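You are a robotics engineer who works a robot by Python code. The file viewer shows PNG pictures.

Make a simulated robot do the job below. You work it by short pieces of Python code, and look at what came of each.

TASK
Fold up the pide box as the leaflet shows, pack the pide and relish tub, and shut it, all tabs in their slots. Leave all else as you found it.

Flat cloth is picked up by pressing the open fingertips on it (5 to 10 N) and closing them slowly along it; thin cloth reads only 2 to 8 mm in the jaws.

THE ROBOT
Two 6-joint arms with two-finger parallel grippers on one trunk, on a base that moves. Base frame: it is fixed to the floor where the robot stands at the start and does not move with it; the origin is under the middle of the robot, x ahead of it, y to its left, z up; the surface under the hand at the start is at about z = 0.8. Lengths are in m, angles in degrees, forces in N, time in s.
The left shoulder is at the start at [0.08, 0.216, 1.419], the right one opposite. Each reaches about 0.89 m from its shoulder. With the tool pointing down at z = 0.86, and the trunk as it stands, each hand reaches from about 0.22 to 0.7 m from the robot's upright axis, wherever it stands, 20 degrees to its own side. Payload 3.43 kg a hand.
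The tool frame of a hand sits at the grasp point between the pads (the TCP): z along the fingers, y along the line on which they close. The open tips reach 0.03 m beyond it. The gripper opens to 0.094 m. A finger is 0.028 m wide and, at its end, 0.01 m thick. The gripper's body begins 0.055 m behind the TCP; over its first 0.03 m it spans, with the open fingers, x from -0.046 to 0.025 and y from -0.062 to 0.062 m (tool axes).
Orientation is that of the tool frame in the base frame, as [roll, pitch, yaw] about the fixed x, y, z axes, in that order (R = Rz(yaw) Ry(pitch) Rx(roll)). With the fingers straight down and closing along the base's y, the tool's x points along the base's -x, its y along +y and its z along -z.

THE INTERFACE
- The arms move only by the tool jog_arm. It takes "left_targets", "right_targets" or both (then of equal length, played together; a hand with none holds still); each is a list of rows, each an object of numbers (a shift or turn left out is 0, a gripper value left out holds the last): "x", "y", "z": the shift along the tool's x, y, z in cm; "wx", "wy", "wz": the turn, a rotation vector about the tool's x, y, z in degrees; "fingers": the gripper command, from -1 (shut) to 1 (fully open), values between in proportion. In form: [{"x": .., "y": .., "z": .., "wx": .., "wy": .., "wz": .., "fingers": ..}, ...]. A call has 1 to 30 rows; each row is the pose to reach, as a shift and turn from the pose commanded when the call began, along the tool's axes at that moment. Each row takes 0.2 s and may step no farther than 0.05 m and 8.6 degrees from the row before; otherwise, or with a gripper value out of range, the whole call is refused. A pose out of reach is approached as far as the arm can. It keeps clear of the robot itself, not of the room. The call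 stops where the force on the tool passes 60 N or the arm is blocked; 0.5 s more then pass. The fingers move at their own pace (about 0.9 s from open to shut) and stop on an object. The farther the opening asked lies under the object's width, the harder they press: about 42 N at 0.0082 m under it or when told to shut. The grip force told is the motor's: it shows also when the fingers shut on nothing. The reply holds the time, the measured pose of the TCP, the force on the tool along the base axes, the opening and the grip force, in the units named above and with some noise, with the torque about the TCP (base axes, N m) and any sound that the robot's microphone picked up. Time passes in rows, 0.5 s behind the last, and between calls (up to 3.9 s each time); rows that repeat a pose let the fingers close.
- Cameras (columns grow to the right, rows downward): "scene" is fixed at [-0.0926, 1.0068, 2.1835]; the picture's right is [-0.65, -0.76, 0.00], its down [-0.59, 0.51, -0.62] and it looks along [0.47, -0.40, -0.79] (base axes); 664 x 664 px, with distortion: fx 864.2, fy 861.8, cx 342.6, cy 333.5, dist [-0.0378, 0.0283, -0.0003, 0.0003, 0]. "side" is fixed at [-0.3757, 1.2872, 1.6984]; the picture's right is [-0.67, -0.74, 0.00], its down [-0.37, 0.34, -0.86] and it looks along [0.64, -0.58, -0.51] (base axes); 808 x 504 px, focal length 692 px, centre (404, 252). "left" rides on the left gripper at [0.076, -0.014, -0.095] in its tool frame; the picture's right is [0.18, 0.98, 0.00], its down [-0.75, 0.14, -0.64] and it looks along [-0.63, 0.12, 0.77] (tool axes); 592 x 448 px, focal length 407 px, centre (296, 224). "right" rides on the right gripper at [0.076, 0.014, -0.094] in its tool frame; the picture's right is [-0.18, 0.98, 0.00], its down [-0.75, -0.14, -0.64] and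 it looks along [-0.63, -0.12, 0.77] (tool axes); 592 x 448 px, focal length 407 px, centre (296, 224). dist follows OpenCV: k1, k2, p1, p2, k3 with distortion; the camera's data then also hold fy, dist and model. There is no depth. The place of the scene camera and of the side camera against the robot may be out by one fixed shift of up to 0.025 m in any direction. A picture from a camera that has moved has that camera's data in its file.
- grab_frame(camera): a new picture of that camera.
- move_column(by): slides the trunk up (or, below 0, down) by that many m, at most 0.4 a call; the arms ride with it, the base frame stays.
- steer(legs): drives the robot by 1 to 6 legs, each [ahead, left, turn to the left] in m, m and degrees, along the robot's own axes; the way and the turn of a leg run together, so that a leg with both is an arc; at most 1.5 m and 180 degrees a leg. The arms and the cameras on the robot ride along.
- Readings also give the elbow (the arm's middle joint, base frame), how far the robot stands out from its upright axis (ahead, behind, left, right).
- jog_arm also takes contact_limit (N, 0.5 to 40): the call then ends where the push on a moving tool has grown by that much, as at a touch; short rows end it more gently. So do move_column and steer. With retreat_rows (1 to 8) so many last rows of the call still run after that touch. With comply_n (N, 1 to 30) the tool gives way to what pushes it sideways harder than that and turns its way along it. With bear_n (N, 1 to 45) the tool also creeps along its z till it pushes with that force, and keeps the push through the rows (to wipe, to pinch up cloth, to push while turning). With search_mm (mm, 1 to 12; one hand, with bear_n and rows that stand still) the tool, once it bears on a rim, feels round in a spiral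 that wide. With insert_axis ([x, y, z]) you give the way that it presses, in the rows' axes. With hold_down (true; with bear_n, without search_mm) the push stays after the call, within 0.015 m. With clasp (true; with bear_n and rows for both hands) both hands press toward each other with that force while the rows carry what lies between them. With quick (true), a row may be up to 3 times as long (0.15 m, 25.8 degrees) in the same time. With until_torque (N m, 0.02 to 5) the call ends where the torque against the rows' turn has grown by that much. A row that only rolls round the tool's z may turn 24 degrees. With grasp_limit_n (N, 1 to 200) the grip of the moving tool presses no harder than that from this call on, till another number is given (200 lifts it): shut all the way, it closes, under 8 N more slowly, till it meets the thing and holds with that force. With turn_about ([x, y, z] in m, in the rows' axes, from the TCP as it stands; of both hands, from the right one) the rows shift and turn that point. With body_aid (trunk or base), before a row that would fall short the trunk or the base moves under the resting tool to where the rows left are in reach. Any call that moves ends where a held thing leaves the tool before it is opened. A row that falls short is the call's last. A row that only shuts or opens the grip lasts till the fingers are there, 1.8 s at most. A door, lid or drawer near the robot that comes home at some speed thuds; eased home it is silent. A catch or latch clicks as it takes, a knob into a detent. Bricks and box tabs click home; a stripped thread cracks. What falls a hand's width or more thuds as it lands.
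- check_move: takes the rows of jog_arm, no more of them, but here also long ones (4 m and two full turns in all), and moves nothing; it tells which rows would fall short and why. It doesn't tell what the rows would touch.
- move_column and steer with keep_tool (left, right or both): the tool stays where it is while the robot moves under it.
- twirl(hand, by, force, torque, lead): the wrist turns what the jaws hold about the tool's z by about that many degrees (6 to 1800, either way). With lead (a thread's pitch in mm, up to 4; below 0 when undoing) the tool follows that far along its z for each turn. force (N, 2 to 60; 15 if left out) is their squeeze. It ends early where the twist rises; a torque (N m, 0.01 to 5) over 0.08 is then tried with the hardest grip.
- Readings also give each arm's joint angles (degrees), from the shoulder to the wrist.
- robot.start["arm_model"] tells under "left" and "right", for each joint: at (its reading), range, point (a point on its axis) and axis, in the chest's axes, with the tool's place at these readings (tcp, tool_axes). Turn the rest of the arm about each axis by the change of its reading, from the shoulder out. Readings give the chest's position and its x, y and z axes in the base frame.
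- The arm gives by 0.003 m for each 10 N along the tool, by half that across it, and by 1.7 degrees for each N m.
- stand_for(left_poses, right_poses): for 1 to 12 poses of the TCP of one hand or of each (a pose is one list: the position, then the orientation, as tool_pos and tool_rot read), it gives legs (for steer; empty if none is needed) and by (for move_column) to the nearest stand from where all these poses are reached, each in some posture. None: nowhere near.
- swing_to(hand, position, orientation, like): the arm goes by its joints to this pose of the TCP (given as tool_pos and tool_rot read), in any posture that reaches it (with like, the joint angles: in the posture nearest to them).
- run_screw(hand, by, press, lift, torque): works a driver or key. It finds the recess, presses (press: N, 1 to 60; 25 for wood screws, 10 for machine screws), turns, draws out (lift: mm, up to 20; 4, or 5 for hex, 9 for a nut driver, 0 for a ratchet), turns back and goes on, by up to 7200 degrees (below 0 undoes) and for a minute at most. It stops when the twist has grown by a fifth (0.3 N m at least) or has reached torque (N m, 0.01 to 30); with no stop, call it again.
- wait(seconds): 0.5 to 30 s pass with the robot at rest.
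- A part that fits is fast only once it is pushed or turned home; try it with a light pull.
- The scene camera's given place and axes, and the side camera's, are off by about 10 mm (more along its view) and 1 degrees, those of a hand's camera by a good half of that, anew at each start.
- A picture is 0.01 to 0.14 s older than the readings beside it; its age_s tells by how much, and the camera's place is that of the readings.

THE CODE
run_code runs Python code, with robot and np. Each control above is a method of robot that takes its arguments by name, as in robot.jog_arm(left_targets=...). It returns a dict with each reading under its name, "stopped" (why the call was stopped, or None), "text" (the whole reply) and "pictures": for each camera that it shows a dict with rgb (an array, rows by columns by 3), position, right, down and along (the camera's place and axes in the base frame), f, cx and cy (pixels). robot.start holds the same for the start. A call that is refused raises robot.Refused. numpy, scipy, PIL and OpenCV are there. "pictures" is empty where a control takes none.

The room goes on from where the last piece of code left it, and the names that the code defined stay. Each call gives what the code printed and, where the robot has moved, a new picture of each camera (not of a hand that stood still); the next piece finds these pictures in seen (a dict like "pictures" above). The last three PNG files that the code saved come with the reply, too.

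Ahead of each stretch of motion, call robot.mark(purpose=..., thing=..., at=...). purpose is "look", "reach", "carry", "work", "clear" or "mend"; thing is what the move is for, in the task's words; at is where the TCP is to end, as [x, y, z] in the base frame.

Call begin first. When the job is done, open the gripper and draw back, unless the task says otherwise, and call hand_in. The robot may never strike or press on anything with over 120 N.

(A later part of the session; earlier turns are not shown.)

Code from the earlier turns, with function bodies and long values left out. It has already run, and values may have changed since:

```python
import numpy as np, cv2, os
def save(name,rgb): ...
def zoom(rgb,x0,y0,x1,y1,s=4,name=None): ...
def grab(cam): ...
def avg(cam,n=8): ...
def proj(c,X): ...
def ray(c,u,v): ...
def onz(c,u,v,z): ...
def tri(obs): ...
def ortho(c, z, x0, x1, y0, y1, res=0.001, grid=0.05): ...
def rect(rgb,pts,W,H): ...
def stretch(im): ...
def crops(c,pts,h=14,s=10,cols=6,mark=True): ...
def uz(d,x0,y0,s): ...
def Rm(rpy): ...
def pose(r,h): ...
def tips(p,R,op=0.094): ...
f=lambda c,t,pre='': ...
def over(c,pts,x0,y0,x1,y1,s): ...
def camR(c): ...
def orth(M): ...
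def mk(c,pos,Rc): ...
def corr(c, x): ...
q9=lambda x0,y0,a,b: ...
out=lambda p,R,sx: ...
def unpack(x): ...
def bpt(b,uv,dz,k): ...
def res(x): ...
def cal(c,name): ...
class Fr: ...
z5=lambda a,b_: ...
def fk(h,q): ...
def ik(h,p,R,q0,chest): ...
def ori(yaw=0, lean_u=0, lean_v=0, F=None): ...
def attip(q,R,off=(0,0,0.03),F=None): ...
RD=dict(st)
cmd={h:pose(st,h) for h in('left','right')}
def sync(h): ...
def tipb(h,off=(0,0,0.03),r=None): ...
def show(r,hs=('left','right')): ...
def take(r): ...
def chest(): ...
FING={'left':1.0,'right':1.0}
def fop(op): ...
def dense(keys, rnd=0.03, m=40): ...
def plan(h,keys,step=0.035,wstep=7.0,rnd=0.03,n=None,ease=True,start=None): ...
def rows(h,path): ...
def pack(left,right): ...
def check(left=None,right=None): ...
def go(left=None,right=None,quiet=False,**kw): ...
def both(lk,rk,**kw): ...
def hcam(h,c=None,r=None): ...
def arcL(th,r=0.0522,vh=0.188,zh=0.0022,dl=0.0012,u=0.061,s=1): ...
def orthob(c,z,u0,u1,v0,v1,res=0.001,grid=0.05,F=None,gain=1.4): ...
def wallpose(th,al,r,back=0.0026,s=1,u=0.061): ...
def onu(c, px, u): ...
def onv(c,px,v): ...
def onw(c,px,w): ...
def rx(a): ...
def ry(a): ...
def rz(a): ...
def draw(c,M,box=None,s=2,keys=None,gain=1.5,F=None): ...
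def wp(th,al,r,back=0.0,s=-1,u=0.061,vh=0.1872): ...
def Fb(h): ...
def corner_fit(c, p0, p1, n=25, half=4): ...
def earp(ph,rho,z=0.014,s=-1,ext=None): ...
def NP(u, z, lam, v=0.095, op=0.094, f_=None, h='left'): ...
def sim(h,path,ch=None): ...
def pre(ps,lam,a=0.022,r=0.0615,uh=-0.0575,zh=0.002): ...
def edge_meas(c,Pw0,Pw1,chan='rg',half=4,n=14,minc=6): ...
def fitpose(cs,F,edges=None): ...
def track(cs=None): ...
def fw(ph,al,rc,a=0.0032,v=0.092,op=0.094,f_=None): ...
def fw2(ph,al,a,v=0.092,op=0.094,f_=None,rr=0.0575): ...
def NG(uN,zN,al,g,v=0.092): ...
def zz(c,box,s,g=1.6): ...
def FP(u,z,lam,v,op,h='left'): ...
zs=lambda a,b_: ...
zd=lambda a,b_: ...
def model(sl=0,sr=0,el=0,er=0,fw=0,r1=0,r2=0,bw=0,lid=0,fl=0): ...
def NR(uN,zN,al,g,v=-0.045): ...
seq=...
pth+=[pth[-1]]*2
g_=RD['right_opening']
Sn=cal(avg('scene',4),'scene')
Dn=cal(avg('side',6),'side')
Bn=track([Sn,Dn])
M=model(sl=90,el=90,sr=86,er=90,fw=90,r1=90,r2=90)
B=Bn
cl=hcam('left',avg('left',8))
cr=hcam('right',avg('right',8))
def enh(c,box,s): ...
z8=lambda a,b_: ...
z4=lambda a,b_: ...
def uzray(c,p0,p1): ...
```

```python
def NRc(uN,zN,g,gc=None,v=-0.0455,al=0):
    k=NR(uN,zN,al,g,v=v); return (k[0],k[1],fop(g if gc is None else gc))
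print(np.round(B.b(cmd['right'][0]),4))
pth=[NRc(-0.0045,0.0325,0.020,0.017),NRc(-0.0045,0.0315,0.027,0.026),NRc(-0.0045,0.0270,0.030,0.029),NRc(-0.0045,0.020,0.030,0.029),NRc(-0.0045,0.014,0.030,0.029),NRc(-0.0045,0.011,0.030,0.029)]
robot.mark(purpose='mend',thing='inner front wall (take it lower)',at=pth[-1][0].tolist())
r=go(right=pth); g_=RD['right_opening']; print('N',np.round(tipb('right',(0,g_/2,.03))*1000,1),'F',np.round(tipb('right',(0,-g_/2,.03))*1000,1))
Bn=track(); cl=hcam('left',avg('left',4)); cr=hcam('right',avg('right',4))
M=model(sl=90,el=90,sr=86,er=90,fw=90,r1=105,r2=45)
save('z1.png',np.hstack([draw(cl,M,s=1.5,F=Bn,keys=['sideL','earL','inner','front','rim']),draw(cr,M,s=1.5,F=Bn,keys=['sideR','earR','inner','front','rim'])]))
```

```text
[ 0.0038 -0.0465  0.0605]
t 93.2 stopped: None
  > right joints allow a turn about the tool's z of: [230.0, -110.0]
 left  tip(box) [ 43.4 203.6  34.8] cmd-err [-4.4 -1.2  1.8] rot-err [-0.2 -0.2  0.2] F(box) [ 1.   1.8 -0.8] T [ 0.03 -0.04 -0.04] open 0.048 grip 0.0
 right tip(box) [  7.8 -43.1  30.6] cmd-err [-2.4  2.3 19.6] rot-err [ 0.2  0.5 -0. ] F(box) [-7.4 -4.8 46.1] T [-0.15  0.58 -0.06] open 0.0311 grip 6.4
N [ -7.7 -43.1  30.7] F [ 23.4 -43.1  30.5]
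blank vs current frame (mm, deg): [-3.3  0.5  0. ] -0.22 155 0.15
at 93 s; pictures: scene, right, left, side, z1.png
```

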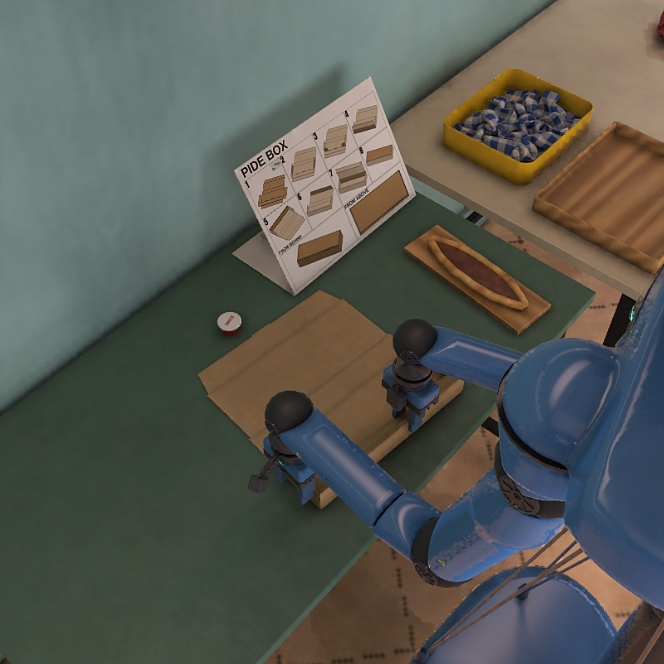

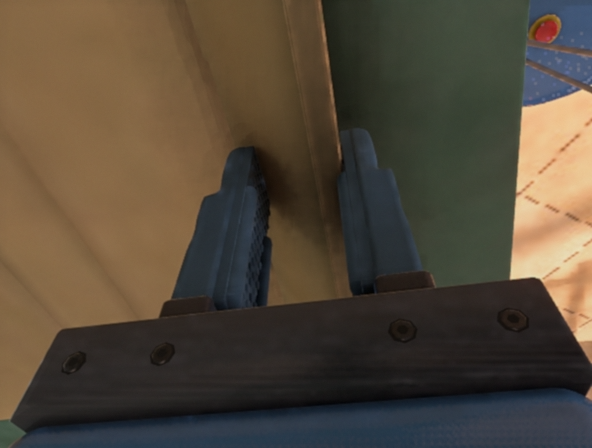

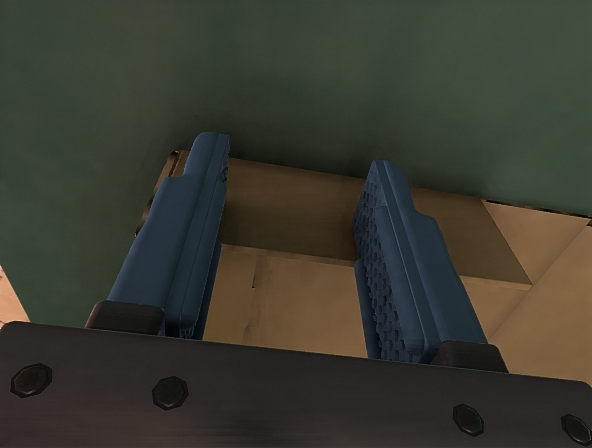

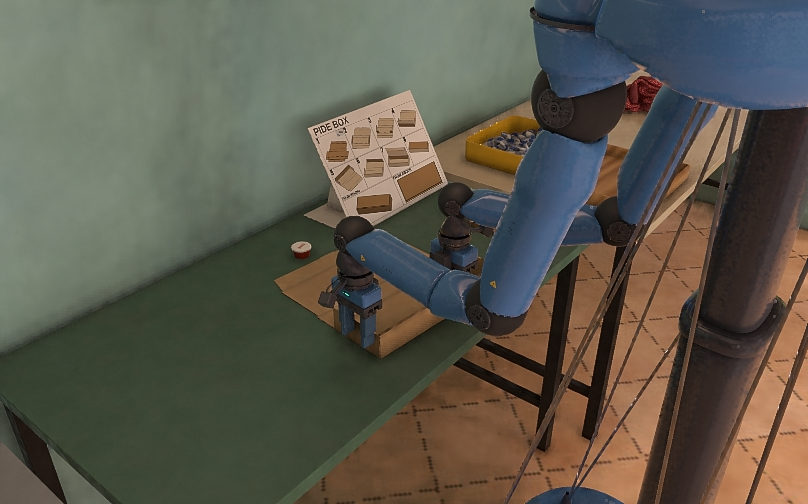

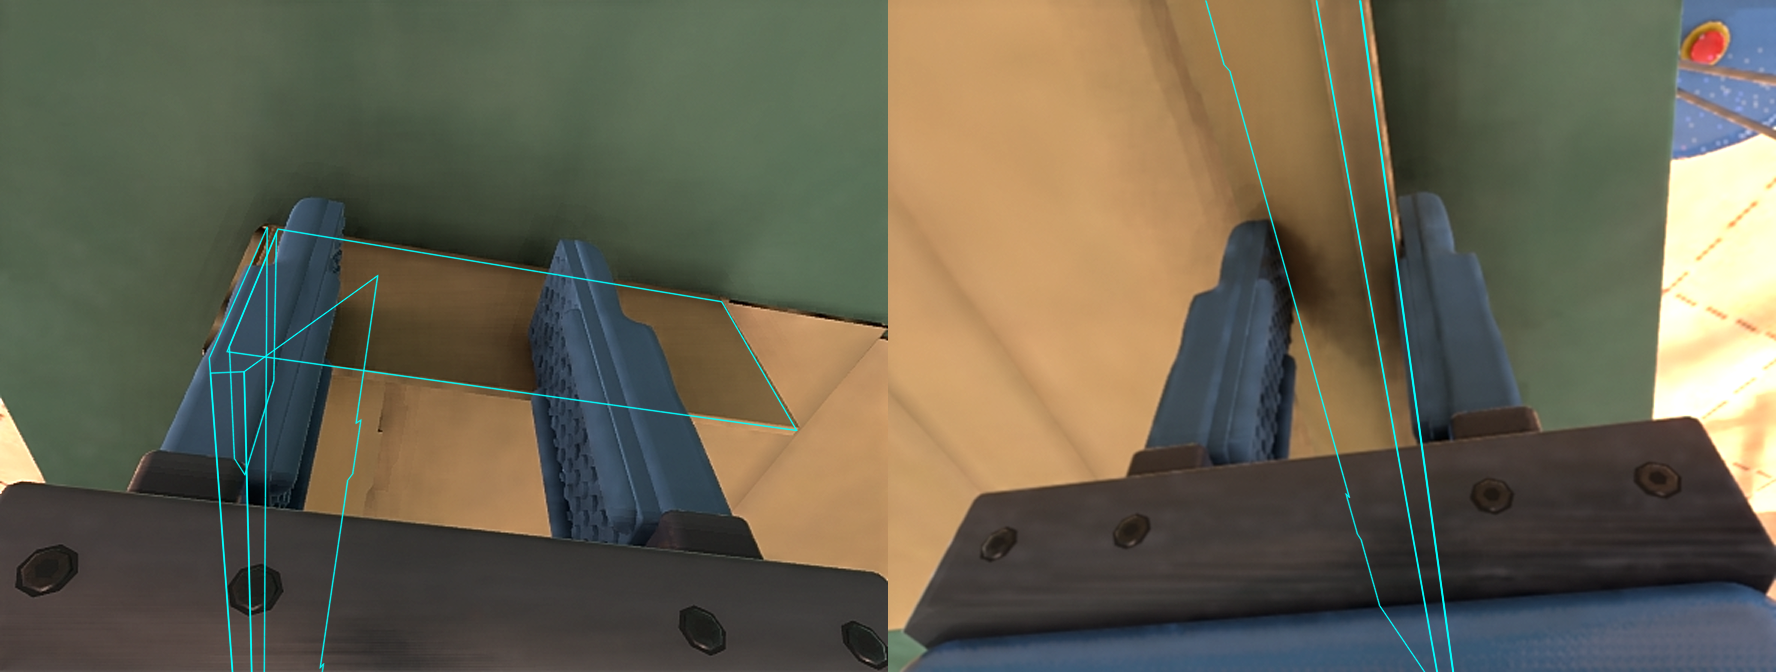

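```python
import inspect
B=Bn
cs={k:grab(k) for k in ('left','right','side','scene')}
print(type(cs['left']), list(cs['left'].keys()))
from PIL import Image
Image.fromarray(np.hstack([cv2.resize(cs['left']['rgb'],None,fx=1.6,fy=1.6,interpolation=cv2.INTER_CUBIC),cv2.resize(cs['right']['rgb'],None,fx=1.6,fy=1.6,interpolation=cv2.INTER_CUBIC)])).save('a.png')
Image.fromarray(cv2.resize(cs['side']['rgb'],None,fx=2,fy=2,interpolation=cv2.INTER_CUBIC)).save('b.png')
Image.fromarray(cv2.resize(cs['scene']['rgb'],None,fx=2,fy=2,interpolation=cv2.INTER_CUBIC)).save('c.png')
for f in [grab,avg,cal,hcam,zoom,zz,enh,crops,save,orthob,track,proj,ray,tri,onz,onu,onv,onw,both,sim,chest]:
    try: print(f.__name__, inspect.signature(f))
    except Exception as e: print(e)
```

```text
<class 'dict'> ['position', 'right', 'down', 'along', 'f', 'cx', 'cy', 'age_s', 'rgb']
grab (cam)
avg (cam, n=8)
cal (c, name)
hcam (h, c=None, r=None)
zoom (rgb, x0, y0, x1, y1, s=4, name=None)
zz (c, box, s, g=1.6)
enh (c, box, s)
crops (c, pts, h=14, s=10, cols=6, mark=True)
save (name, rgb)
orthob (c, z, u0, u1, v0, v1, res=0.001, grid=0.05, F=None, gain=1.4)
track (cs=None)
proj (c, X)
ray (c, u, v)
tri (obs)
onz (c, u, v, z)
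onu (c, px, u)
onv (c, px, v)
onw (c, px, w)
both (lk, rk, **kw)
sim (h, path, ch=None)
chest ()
at 93 s; pictures: a.png, b.png, c.png
```

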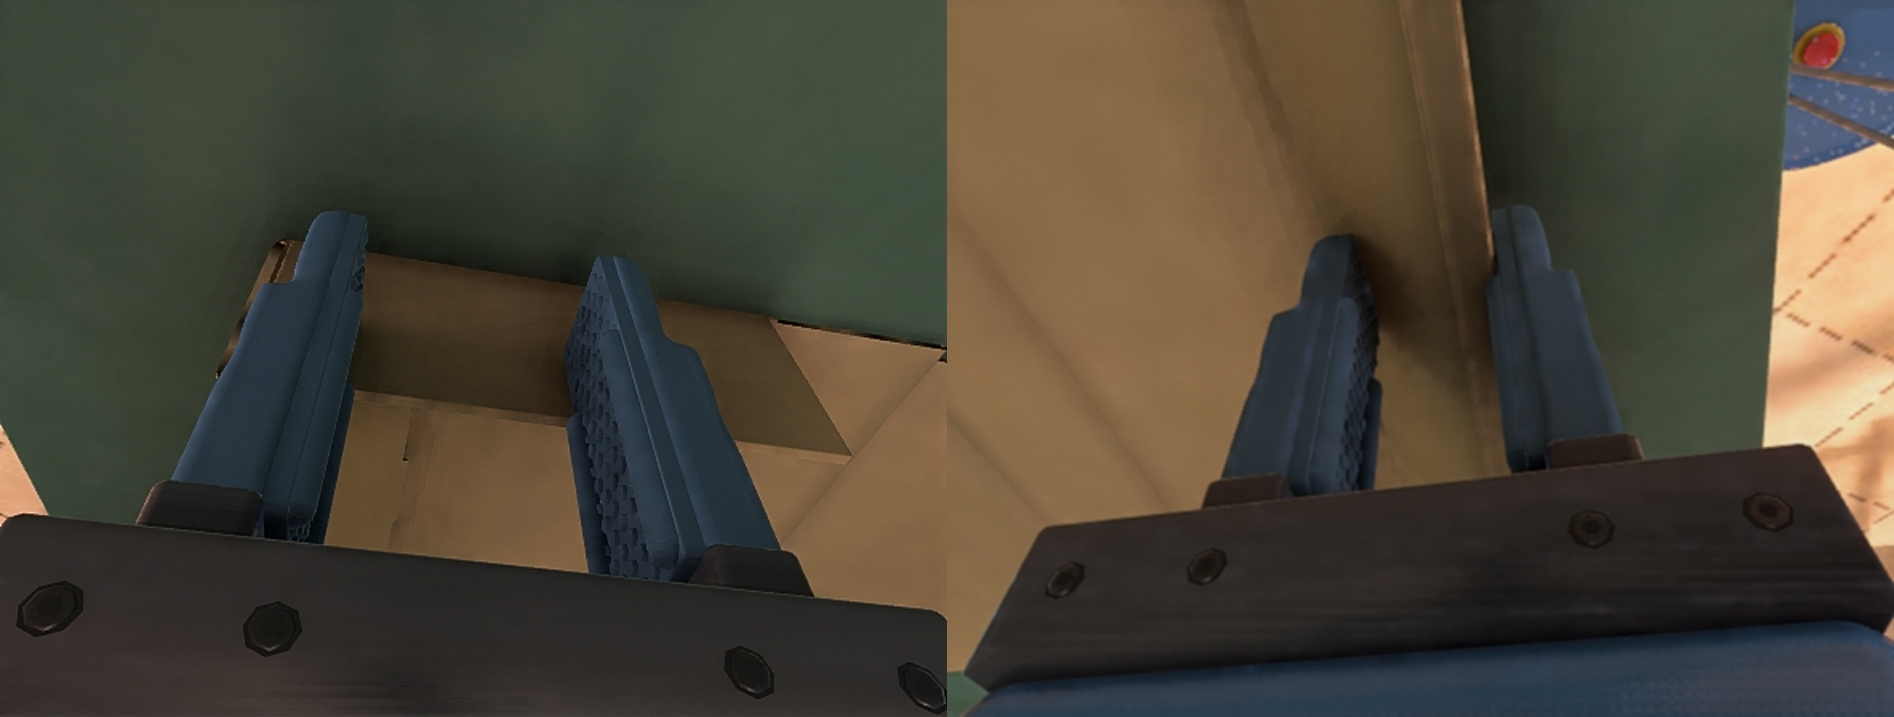

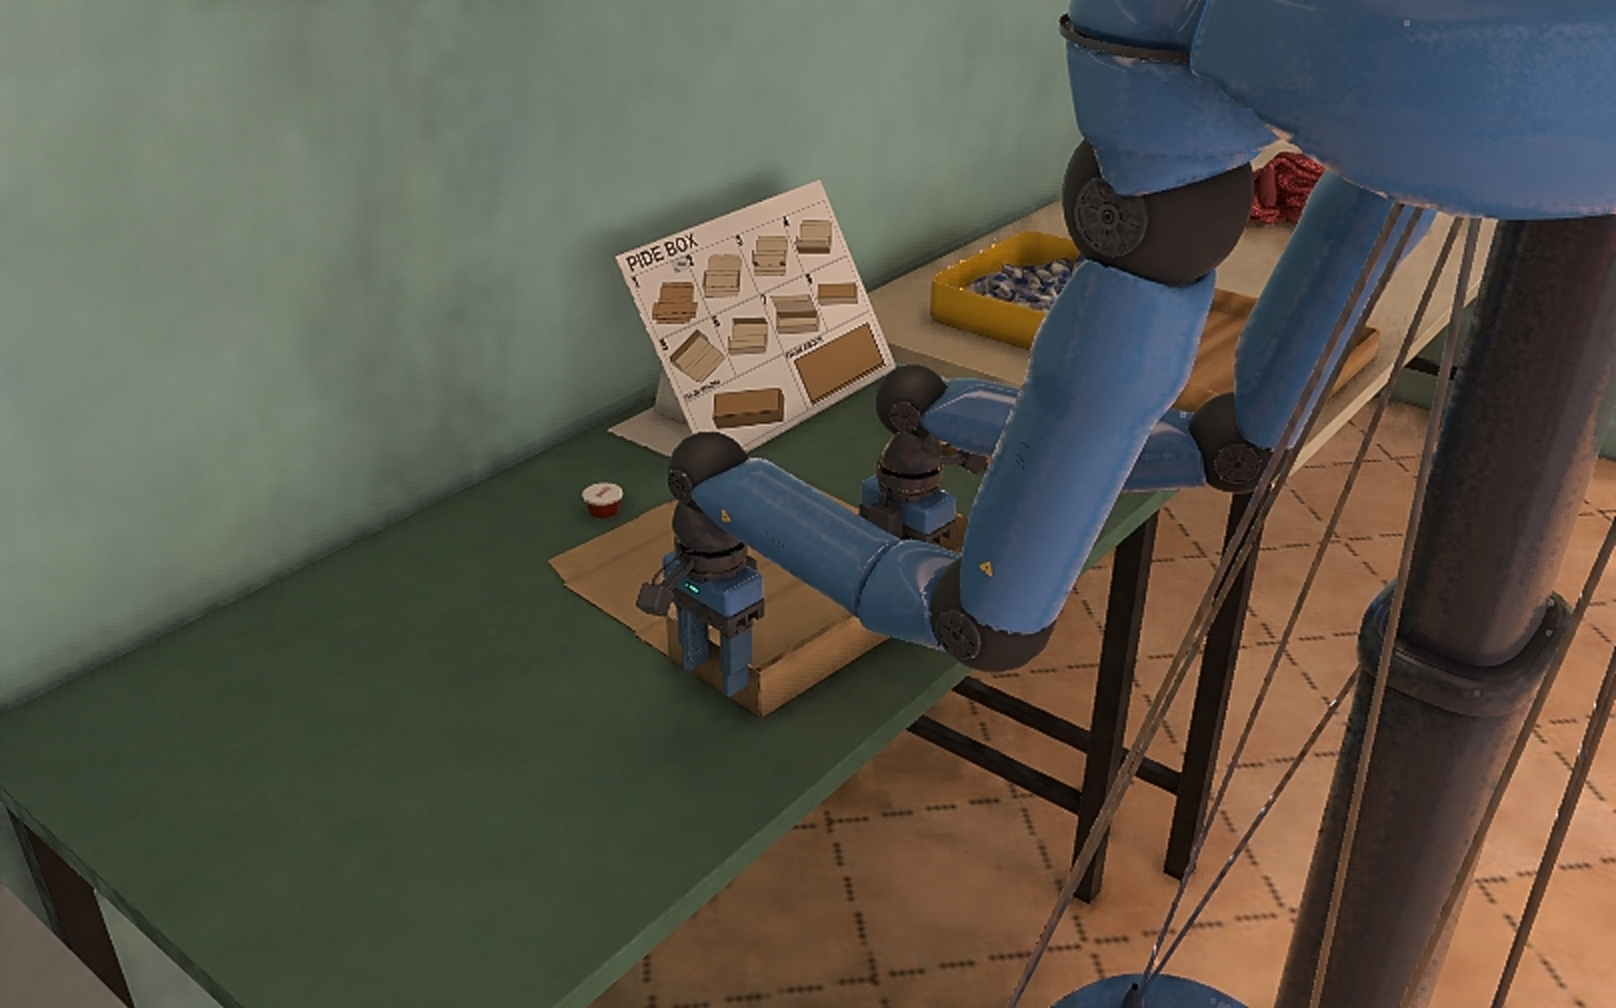

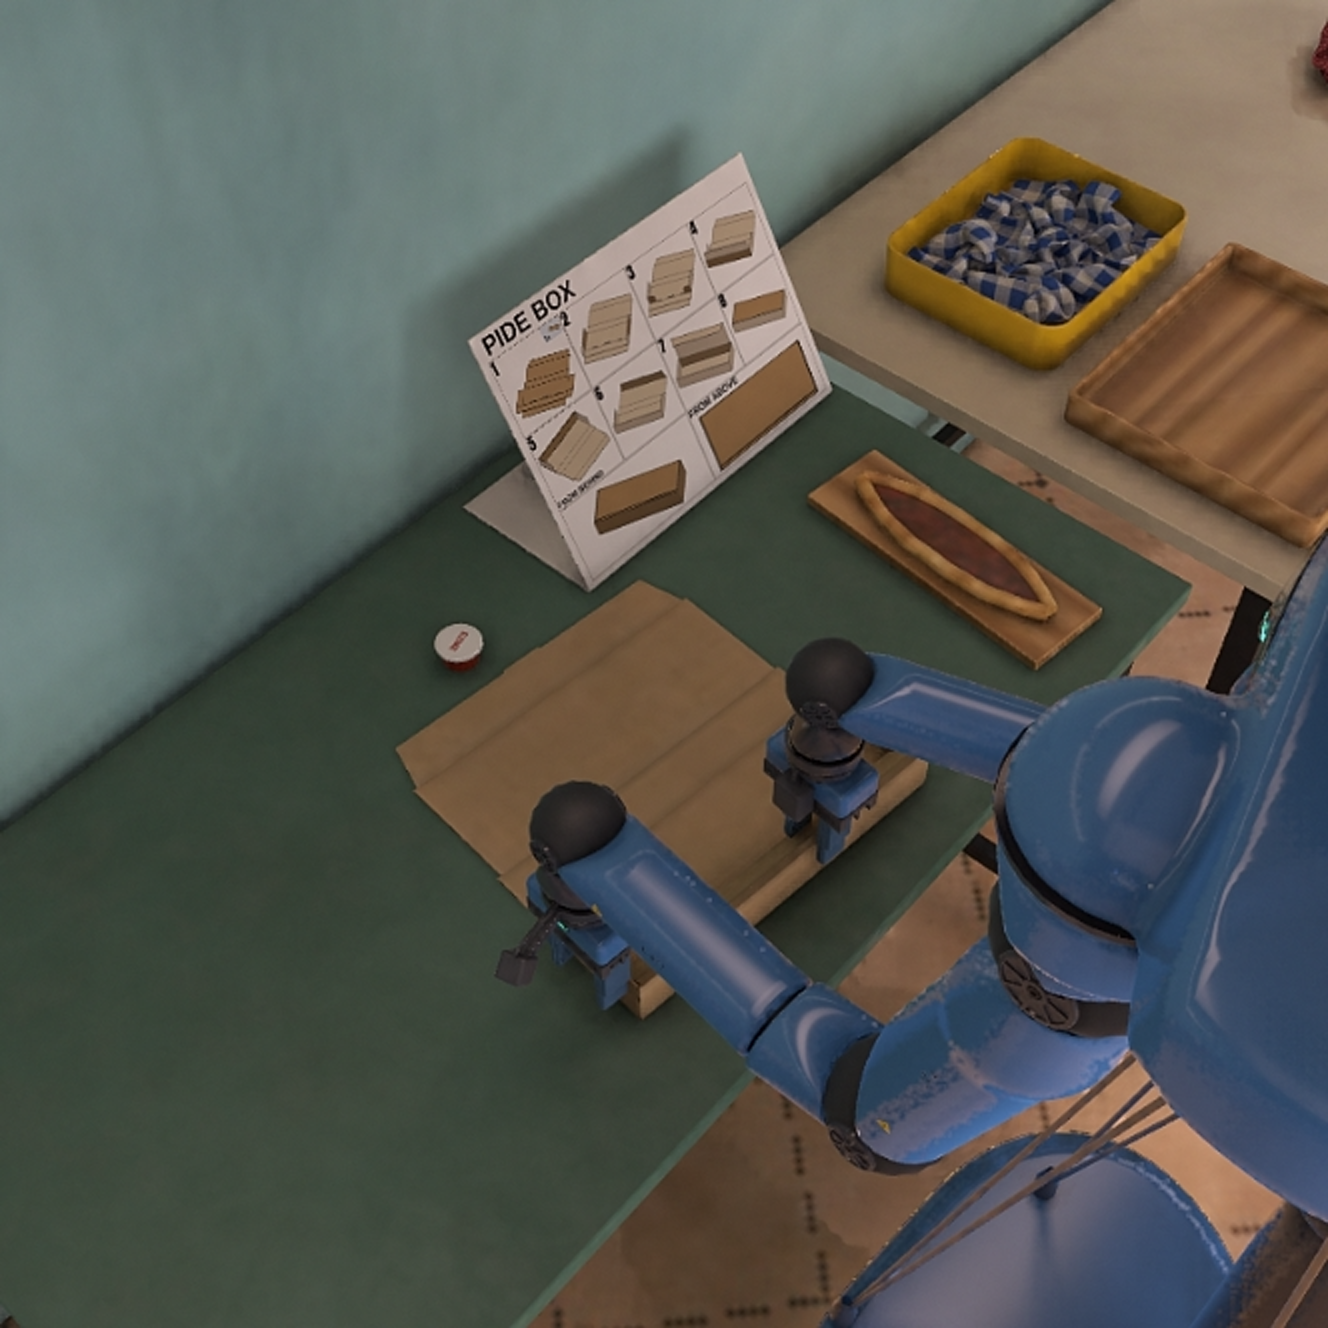

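```python
v0=-0.0435
k1=NRc(-0.0077,0.0305,0.031,0.029,v=v0)
k2=NRc(-0.0165,0.0300,0.047,v=v0)
k3=NRc(-0.0165,0.0225,0.047,v=v0)
p=plan('right',[k1],n=3,ease=False)+[k2,k2]+plan('right',[k3],n=3,ease=False,start=k2)
robot.mark(purpose='mend',thing='inner wall of the pide box',at=list(map(float,k3[0])))
r=go(right=p)
print('N',np.round(tipb('right',(0,RD['right_opening']/2,0.03))*1000,1),'F',np.round(tipb('right',(0,-RD['right_opening']/2,0.03))*1000,1))
```

```text
t 95.6 stopped: None
  > right joints allow a turn about the tool's z of: [230.0, -110.0]
 left  tip(box) [ 49.3 202.4  32.7] cmd-err [-0.9 -2.  -0.3] rot-err [-0.3 -0.   0.1] F(box) [-0.5  1.6  1.3] T [ 0.01  0.04 -0.03] open 0.048 grip 0.1
 right tip(box) [  6.3 -41.6  24.6] cmd-err [-0.5  1.7  2.1] rot-err [ 0.3  0.3 -0.2] F(box) [ 0.8 -0.1  3.7] T [-0.01 -0.16 -0.01] open 0.0476 grip 0.2
N [-17.5 -41.5  24.7] F [ 30.1 -41.7  24.5]
at 96 s; pictures: scene, right, left, side
```

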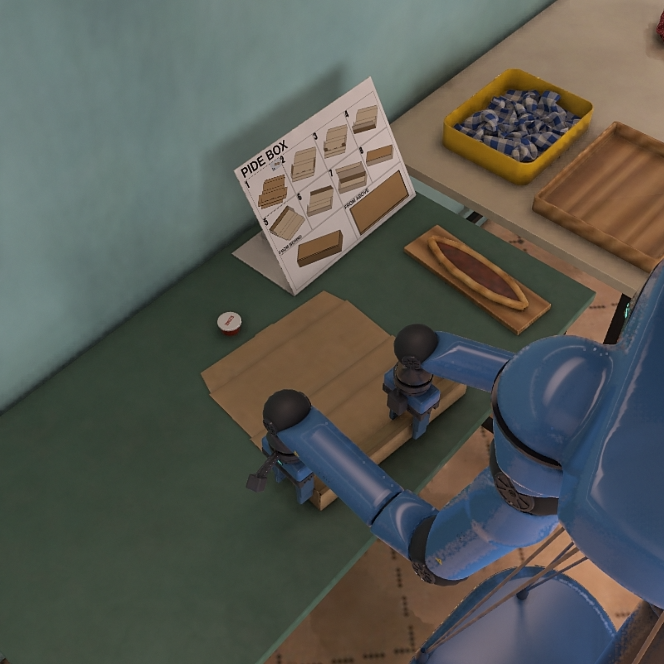

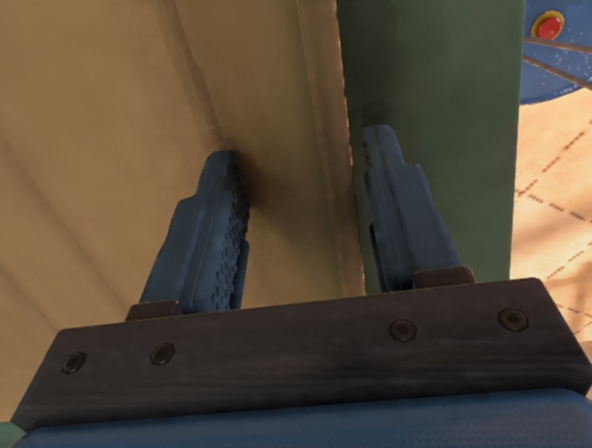

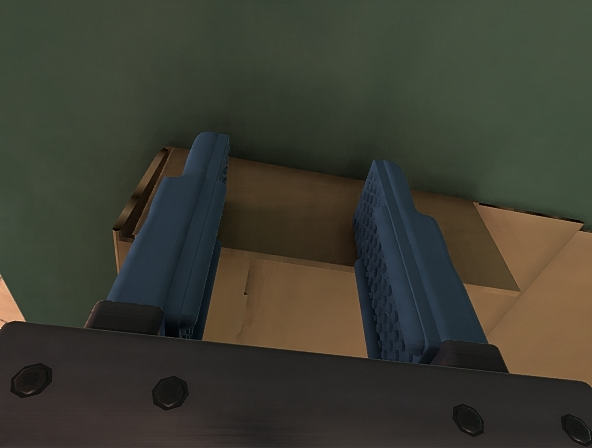

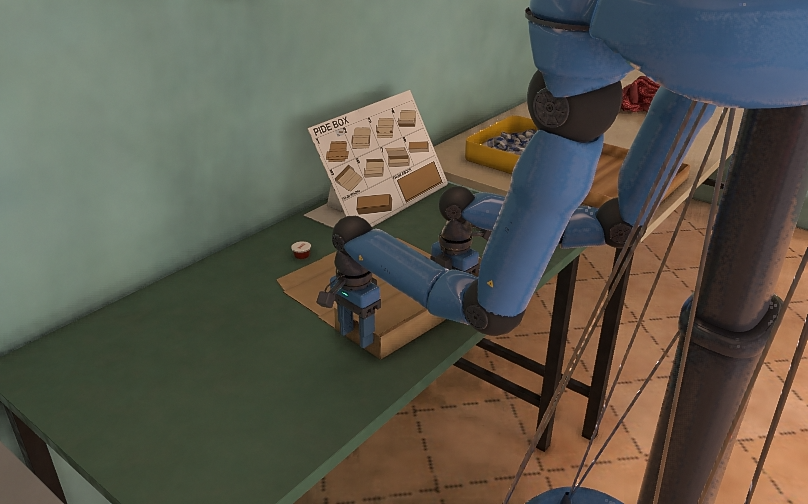

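```python
Bn=track()
print(Bn.o, B.b(Bn.o)*1000, np.degrees(np.arctan2(Bn.R[1,0],Bn.R[0,0])), np.degrees(np.arctan2(B.R[1,0],B.R[0,0])))
cl=hcam('left',avg('left',4)); cr=hcam('right',avg('right',4))
M=model(90,86,90,90,86,105,35)
save('a.png',np.hstack([draw(cr,M,(100,0,450,330),3,keys=['front','rim','inner'],F=Bn),zz(cr,(100,0,450,330),3,1.5)]))
save('b.png',np.hstack([draw(cl,M,(90,120,330,350),4,keys=['front','rim','inner'],F=Bn),zz(cl,(90,120,330,350),4,1.5)]))
```

```text
blank vs current frame (mm, deg): [-4.5  1.6  0. ] -0.99 157 0.15
[0.4748158  0.39539966 0.7995    ] [-4.46354127  1.59538316  0.        ] 2.5201547234973694 3.510100172271154
at 96 s; pictures: b.png
```

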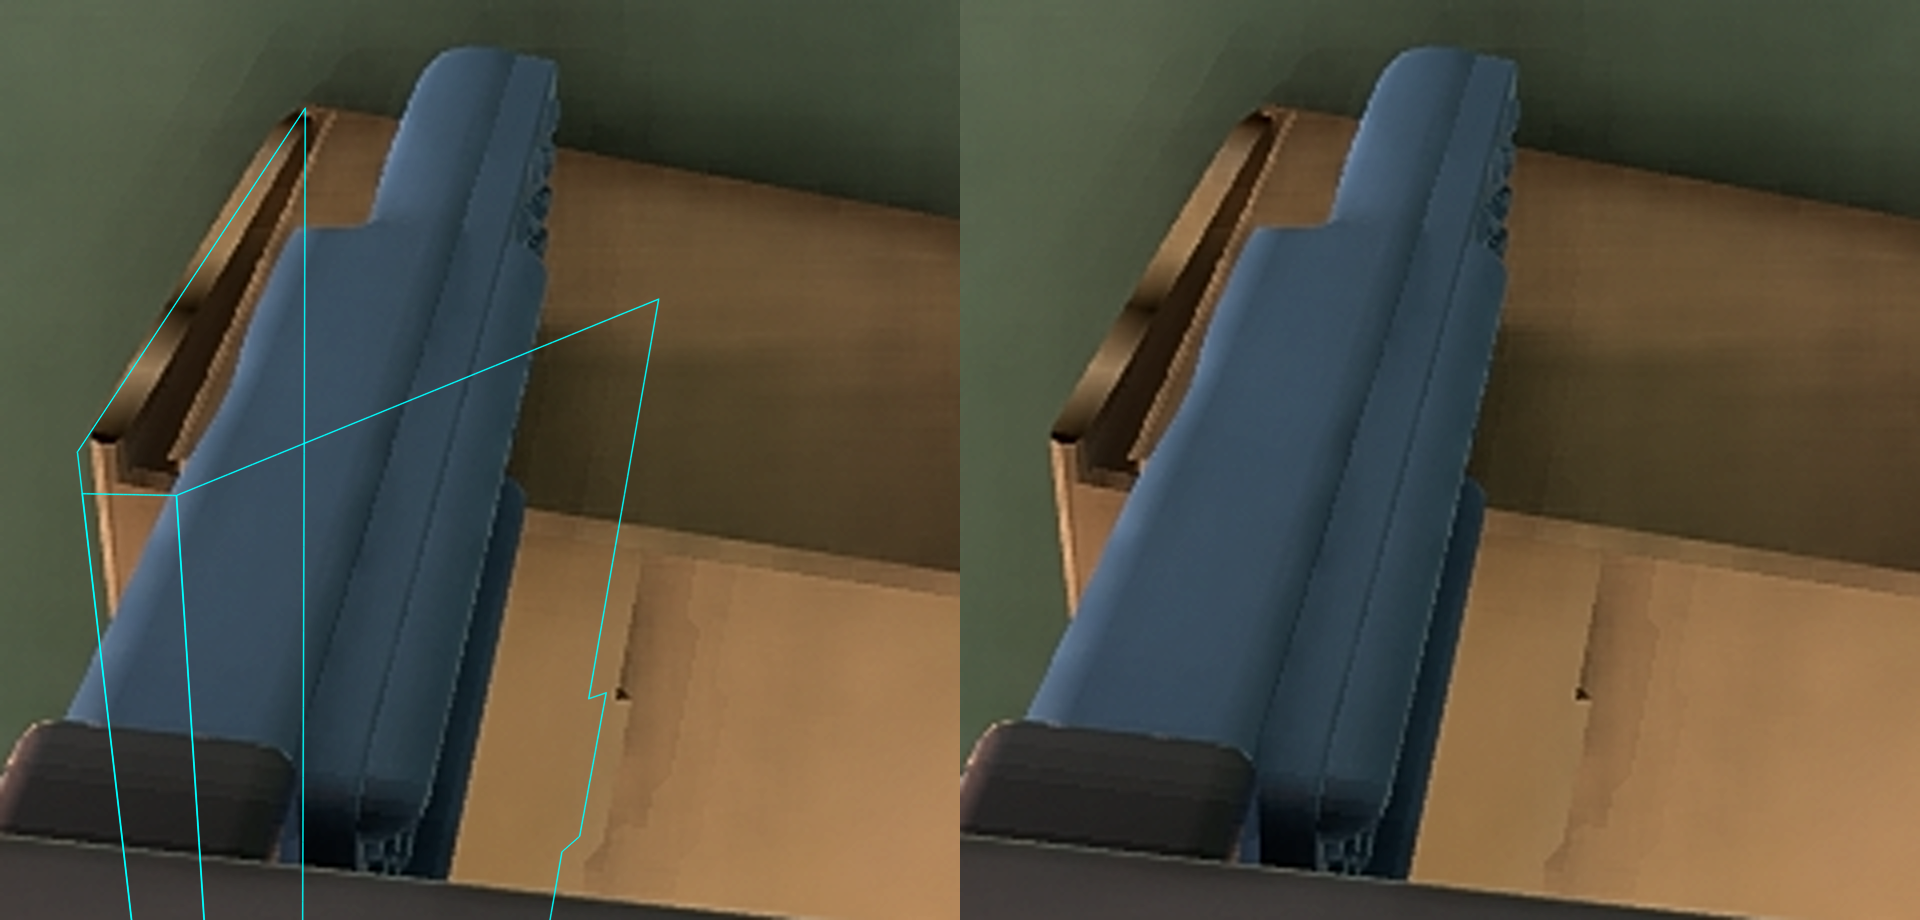

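```python
B=Bn
print('N',np.round(tipb('right',(0,RD['right_opening']/2,0.03))*1000,1),'F',np.round(tipb('right',(0,-RD['right_opening']/2,0.03))*1000,1))
v0=-0.0435
gs=[0.043,0.039,0.035,0.031,0.027,0.023,0.019,0.015,0.011]
uN=[-0.009,-0.007,-0.0062,-0.0058,-0.0055,-0.005,-0.0047,-0.0045,-0.004]
zs=[0.0228,0.0215,0.0192,0.0165,0.0145,0.013,0.012,0.0118,0.0118]
p=[NRc(a,z,g,v=v0) for a,z,g in zip(uN,zs,gs)]
kk=NRc(-0.0035,0.0118,0.0095,0.0,v=v0)
p+= [kk]*4
robot.mark(purpose='work',thing='inner wall of the pide box',at=list(map(float,kk[0])))
r=go(right=p)
print('N',np.round(tipb('right',(0,RD['right_opening']/2,0.03))*1000,1),'F',np.round(tipb('right',(0,-RD['right_opening']/2,0.03))*1000,1))
```

```text
N [-12.3 -43.3  24.7] F [ 35.3 -42.7  24.5]
t 98.2 stopped: None
  > left_mean force: [-0.16, 0.67, -0.18]
  > right_mean force: [6.14, -1.7, 14.83]
  > right joints allow a turn about the tool's z of: [230.0, -110.0]
 left  tip(box) [ 50.  201.5  32.4] cmd-err [-1.2 -2.2 -0.6] rot-err [-0.3 -0.   0.1] F(box) [ 0.3  1.  -0.8] T [ 0.01 -0.02 -0.02] open 0.048 grip 0.4
 right tip(box) [  6.7 -42.6  19.5] cmd-err [4.2 0.8 7.7] rot-err [ 0.1 -2.5 -0.1] F(box) [ 5.6 -1.8 14.3] T [-0.1  -1.42 -0.03] open 0.0206 grip 38.9
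N [ -3.6 -42.6  19.1] F [ 17.  -42.7  20. ]
at 98 s; pictures: scene, right, side
```

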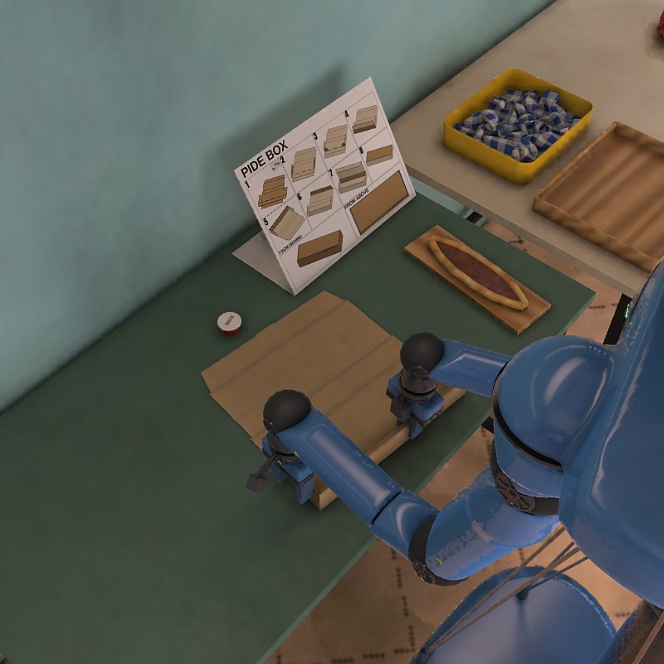

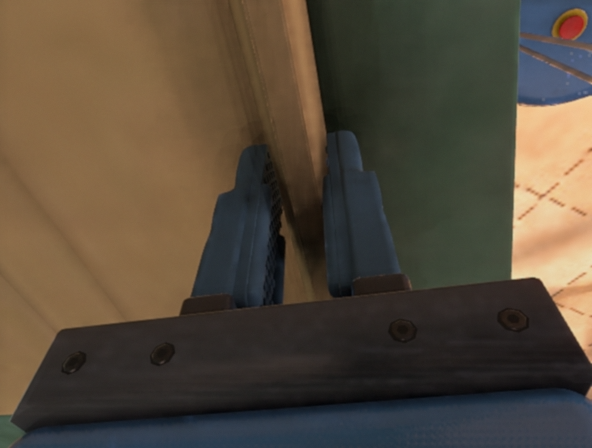

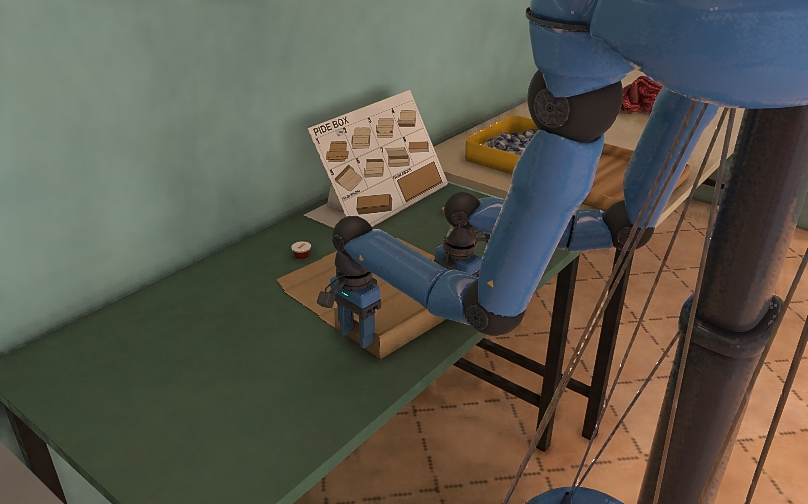

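```python
Bn=track()
cl=hcam('left',avg('left',6)); cr=hcam('right',avg('right',6))
M=model(90,86,90,90,90,110,48)
save('a.png',np.hstack([draw(cr,M,(180,0,400,310),4,keys=['front','rim','inner'],F=Bn),zz(cr,(180,0,400,310),4,1.7)]))
save('b.png',np.hstack([draw(cl,M,(90,120,330,350),4,keys=['front','rim','inner'],F=Bn),zz(cl,(90,120,330,350),4,1.7)]))
cs=cal(avg('scene',6),'scene'); cd=cal(avg('side',6),'side')
save('c.png',np.hstack([zz(cs,(290,360,490,520),5,1.7),zz(cd,(320,240,480,368),6.25,1.7)]))
```

```text
blank vs current frame (mm, deg): [ 0.3 -0.3  0. ] -0.11 164 0.16
at 98 s; pictures: a.png, b.png, c.png
```

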